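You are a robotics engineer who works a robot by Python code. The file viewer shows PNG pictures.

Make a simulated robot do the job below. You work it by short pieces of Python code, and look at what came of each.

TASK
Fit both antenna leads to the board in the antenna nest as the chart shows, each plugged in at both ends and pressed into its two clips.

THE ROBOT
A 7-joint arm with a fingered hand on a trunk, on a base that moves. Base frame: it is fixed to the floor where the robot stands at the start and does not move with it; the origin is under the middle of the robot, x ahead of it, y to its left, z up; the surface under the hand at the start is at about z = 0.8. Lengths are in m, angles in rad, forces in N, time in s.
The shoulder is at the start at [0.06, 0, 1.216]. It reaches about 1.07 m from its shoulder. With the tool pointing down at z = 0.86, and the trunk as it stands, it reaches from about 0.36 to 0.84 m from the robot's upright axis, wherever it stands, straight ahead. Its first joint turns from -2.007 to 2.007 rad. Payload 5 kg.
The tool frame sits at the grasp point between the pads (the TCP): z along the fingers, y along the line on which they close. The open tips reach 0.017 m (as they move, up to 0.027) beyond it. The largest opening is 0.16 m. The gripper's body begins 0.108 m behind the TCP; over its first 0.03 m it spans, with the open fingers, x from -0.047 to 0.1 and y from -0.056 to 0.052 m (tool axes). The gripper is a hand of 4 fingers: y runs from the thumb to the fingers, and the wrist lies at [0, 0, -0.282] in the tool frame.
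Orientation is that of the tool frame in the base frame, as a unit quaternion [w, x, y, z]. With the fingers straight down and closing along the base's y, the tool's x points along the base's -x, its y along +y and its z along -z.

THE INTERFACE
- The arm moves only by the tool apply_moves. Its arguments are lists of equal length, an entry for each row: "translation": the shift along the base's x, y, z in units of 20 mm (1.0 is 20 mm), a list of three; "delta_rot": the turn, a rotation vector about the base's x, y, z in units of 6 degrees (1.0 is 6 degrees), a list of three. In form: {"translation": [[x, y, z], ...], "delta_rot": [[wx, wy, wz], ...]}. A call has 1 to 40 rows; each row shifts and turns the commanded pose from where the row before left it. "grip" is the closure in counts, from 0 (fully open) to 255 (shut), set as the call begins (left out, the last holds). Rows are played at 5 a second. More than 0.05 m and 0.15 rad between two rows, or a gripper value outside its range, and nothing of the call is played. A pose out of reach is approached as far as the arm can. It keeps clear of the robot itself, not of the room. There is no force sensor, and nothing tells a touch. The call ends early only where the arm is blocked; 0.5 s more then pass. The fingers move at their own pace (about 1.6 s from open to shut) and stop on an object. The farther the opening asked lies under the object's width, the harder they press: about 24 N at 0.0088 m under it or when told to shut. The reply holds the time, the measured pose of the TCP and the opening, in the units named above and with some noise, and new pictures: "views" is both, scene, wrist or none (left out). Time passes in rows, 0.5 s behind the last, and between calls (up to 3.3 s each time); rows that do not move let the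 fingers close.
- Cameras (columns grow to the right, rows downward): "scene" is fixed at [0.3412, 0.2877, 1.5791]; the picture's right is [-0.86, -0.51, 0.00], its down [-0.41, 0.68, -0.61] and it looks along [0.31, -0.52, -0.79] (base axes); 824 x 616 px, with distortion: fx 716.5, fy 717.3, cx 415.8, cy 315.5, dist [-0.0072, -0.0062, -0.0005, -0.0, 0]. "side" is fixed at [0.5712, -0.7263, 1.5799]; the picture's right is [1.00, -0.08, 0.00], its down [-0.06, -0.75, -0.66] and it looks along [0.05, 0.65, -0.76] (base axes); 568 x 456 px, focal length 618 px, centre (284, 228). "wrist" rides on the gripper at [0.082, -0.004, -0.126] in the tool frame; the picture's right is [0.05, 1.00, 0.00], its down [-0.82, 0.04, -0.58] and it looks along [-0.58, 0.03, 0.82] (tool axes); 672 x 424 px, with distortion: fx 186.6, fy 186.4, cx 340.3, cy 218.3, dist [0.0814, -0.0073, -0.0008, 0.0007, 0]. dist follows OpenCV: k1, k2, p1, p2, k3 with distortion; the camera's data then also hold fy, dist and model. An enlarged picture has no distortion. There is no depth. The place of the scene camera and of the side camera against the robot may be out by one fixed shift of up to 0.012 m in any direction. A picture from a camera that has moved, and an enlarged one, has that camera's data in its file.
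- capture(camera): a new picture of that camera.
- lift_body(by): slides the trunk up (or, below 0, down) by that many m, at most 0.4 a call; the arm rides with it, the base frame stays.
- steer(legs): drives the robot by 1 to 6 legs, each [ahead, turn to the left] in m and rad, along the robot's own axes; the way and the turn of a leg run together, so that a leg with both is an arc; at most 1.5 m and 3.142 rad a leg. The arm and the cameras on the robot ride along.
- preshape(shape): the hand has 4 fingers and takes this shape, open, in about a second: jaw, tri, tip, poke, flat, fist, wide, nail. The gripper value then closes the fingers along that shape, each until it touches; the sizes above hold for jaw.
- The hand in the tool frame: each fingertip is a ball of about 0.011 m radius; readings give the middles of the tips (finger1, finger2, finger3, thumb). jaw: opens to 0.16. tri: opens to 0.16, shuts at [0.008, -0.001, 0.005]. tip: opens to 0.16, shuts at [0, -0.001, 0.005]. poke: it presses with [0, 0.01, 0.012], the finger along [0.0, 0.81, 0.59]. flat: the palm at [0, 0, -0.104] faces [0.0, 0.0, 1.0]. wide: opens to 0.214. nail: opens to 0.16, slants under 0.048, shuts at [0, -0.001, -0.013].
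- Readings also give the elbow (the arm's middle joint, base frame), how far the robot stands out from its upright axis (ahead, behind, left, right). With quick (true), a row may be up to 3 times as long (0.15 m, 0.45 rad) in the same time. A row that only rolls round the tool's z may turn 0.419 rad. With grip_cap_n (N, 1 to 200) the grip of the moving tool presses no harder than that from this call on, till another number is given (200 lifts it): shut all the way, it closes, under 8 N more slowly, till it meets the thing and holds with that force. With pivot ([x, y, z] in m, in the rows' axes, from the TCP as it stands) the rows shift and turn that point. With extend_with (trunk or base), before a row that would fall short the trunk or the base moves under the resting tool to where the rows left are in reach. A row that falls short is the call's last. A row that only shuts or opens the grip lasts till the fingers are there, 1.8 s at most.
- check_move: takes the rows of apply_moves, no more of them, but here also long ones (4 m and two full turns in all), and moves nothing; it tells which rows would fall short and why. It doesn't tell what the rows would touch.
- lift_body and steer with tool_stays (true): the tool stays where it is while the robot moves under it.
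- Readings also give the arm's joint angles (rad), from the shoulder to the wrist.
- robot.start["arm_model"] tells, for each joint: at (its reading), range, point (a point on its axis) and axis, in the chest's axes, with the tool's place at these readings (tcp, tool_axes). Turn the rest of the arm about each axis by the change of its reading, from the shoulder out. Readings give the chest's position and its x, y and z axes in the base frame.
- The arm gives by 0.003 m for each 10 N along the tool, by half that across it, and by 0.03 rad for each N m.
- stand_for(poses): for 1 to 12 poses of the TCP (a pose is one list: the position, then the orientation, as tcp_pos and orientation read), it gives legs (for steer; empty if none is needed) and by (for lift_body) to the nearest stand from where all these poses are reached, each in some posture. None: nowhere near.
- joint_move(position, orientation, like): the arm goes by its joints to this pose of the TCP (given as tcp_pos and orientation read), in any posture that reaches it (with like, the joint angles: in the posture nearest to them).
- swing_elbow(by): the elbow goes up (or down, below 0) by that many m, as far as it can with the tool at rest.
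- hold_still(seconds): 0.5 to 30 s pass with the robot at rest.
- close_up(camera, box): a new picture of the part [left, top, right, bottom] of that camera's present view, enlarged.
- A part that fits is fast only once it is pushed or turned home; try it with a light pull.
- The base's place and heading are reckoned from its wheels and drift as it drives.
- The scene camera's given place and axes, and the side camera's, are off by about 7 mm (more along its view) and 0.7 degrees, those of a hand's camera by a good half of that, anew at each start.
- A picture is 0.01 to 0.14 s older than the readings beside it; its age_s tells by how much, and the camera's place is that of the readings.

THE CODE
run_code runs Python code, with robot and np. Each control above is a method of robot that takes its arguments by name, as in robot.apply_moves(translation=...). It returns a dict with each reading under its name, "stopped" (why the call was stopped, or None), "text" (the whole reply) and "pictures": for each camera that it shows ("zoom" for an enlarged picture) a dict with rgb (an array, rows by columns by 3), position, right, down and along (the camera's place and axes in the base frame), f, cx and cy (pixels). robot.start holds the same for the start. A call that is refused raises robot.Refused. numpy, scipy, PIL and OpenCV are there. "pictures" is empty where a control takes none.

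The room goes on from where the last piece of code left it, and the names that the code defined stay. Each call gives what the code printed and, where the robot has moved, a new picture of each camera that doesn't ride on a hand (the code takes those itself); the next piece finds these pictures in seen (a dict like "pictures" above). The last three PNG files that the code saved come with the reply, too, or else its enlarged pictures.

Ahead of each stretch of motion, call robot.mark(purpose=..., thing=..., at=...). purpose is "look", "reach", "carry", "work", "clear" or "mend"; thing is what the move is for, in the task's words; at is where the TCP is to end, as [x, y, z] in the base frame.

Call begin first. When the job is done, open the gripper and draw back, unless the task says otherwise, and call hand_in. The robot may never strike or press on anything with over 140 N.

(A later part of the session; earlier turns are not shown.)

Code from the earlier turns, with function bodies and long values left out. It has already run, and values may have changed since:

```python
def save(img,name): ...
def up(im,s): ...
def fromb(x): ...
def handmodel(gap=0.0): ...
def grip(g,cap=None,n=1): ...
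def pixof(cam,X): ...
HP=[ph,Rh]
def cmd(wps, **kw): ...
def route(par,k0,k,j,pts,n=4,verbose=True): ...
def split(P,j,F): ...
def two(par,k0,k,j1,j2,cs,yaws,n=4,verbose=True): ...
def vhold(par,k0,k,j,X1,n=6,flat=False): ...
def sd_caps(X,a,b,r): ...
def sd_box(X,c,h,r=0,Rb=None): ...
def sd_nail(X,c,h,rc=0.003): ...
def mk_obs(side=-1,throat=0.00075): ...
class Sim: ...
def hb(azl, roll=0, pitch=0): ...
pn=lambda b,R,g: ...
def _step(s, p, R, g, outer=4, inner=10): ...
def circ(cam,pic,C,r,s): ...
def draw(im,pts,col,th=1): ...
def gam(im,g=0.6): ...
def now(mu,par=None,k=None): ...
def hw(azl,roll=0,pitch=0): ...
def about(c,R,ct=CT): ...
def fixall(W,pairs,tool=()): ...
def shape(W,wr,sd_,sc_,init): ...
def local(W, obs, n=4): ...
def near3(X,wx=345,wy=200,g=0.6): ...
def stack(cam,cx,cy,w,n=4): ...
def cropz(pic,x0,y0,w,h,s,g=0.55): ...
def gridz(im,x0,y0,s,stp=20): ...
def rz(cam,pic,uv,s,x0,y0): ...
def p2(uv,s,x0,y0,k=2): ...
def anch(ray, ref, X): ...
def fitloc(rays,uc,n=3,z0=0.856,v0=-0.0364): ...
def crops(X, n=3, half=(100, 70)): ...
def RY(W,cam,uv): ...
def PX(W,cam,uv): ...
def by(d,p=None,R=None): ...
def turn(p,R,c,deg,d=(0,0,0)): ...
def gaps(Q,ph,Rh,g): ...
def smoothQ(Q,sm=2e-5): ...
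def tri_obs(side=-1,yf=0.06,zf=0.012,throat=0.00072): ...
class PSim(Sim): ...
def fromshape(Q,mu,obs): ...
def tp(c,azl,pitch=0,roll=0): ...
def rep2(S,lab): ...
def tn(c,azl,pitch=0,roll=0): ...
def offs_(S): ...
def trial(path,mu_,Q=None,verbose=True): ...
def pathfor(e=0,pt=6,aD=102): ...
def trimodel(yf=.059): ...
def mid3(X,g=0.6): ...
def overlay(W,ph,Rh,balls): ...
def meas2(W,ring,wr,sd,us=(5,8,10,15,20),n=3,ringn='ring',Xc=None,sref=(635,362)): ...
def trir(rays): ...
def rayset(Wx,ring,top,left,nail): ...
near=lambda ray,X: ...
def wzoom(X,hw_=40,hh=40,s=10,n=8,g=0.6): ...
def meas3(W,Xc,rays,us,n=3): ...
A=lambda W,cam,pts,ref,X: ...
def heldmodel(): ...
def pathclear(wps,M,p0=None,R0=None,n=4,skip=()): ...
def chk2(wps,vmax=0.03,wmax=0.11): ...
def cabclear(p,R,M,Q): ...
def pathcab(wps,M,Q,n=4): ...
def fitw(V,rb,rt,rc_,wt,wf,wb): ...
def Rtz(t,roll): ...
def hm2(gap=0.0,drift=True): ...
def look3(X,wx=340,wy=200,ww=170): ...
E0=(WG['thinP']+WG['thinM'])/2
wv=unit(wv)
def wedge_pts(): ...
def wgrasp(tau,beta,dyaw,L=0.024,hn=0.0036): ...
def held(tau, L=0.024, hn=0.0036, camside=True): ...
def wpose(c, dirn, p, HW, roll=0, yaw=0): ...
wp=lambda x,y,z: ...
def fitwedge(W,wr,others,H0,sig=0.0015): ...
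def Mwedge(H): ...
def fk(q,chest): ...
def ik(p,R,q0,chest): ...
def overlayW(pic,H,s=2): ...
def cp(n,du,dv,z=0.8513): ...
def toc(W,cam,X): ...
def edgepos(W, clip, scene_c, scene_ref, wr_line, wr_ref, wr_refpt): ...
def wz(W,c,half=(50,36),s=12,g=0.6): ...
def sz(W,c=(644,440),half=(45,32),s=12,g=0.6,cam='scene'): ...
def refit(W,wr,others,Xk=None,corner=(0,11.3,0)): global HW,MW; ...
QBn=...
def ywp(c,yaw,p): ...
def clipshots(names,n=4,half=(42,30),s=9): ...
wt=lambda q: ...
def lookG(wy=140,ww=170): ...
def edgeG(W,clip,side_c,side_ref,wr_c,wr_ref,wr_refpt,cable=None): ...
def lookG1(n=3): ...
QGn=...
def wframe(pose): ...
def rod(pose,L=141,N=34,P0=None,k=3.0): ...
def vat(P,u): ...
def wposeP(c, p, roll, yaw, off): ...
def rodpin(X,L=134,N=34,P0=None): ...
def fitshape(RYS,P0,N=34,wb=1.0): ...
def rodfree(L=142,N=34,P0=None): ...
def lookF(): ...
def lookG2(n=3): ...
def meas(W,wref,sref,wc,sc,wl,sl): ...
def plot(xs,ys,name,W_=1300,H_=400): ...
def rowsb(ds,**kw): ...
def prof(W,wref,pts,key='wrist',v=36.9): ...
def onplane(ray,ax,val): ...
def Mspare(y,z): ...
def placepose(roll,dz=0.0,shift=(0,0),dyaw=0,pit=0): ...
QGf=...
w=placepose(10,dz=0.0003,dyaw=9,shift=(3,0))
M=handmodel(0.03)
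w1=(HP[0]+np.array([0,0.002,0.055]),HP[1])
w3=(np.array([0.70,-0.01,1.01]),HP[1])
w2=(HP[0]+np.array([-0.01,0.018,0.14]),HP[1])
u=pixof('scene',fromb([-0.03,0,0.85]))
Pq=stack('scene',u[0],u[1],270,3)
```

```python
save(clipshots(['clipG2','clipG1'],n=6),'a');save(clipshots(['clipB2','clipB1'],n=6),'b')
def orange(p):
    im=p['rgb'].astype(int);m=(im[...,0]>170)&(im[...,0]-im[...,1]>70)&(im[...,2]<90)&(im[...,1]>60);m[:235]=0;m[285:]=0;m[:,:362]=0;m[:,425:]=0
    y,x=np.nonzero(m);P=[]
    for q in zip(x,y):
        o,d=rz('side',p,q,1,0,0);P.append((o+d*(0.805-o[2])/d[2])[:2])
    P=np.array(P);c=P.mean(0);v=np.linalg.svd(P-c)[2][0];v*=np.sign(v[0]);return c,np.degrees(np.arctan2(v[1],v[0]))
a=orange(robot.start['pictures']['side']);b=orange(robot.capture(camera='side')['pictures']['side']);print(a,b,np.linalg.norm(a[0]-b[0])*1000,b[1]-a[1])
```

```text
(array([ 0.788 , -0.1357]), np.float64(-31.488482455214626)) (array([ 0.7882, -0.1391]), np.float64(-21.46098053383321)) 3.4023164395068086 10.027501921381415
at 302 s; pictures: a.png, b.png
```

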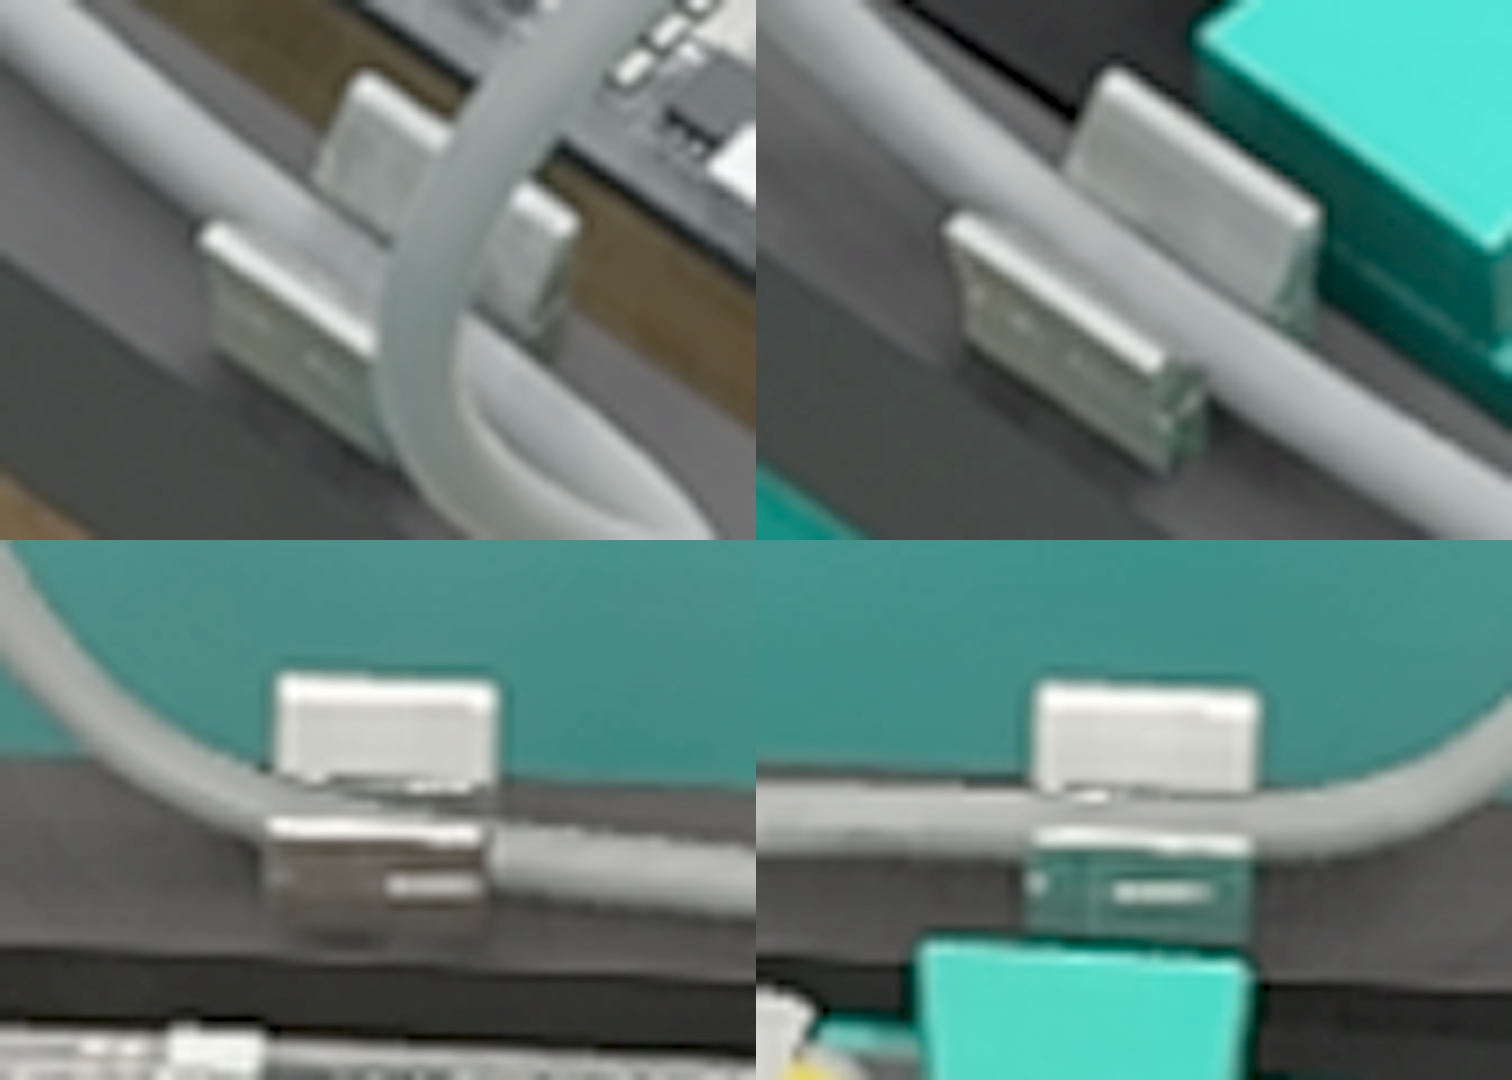

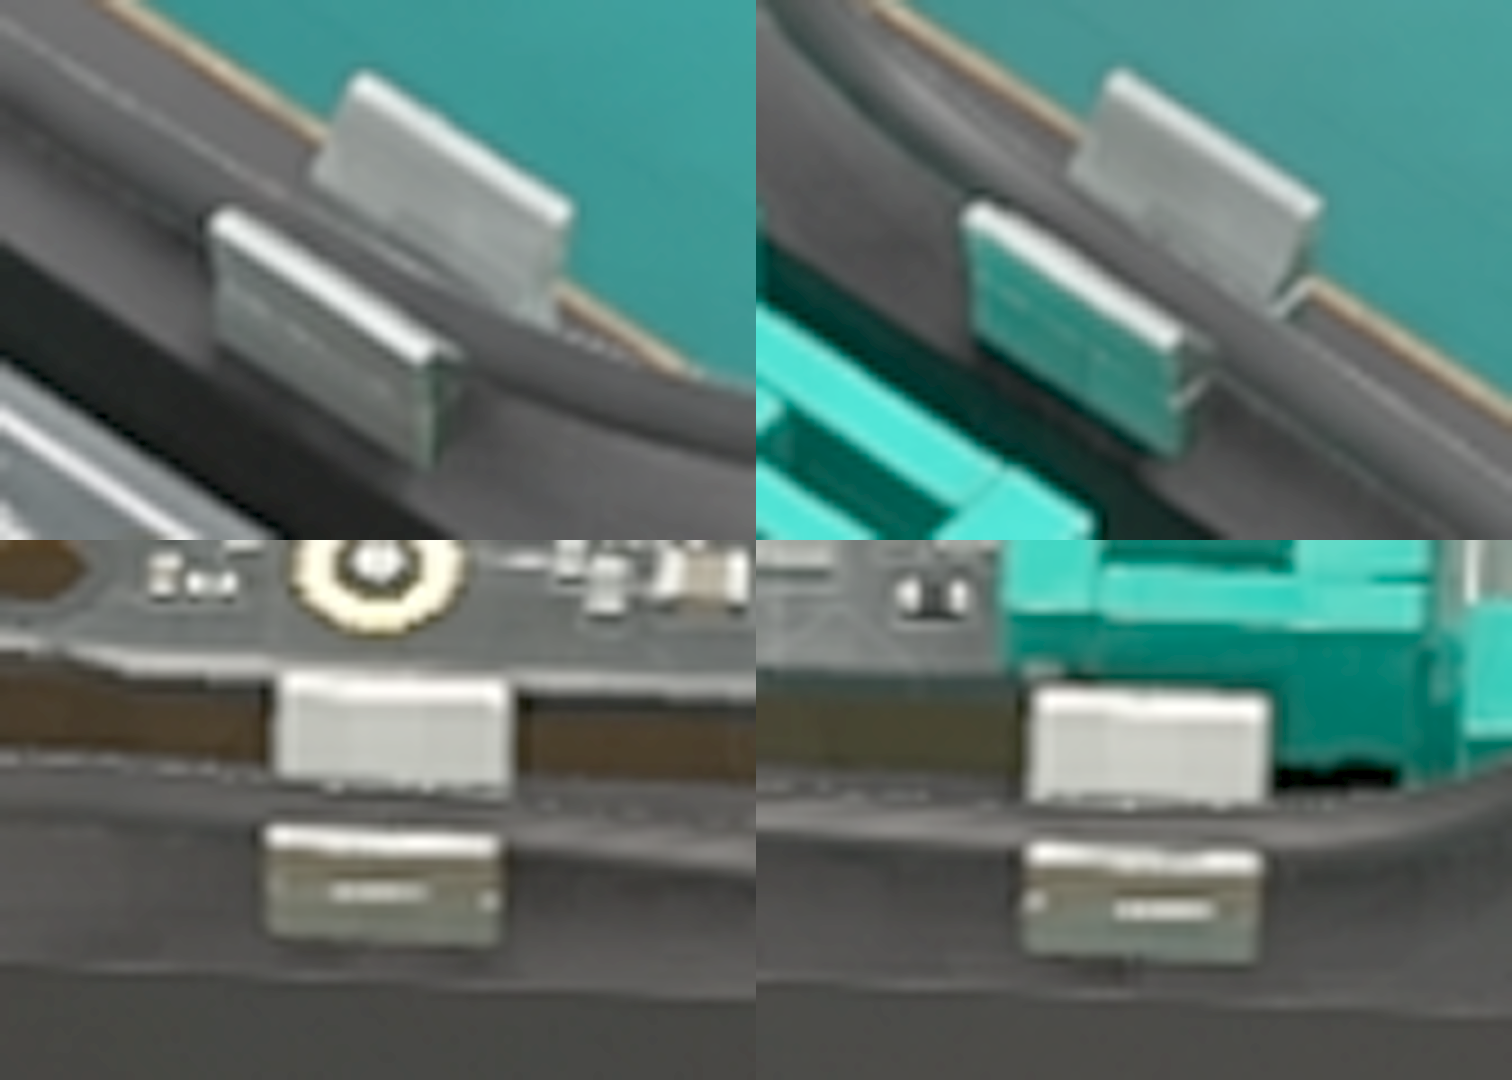

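Request:
hand_in()

```text
Handed in.
```

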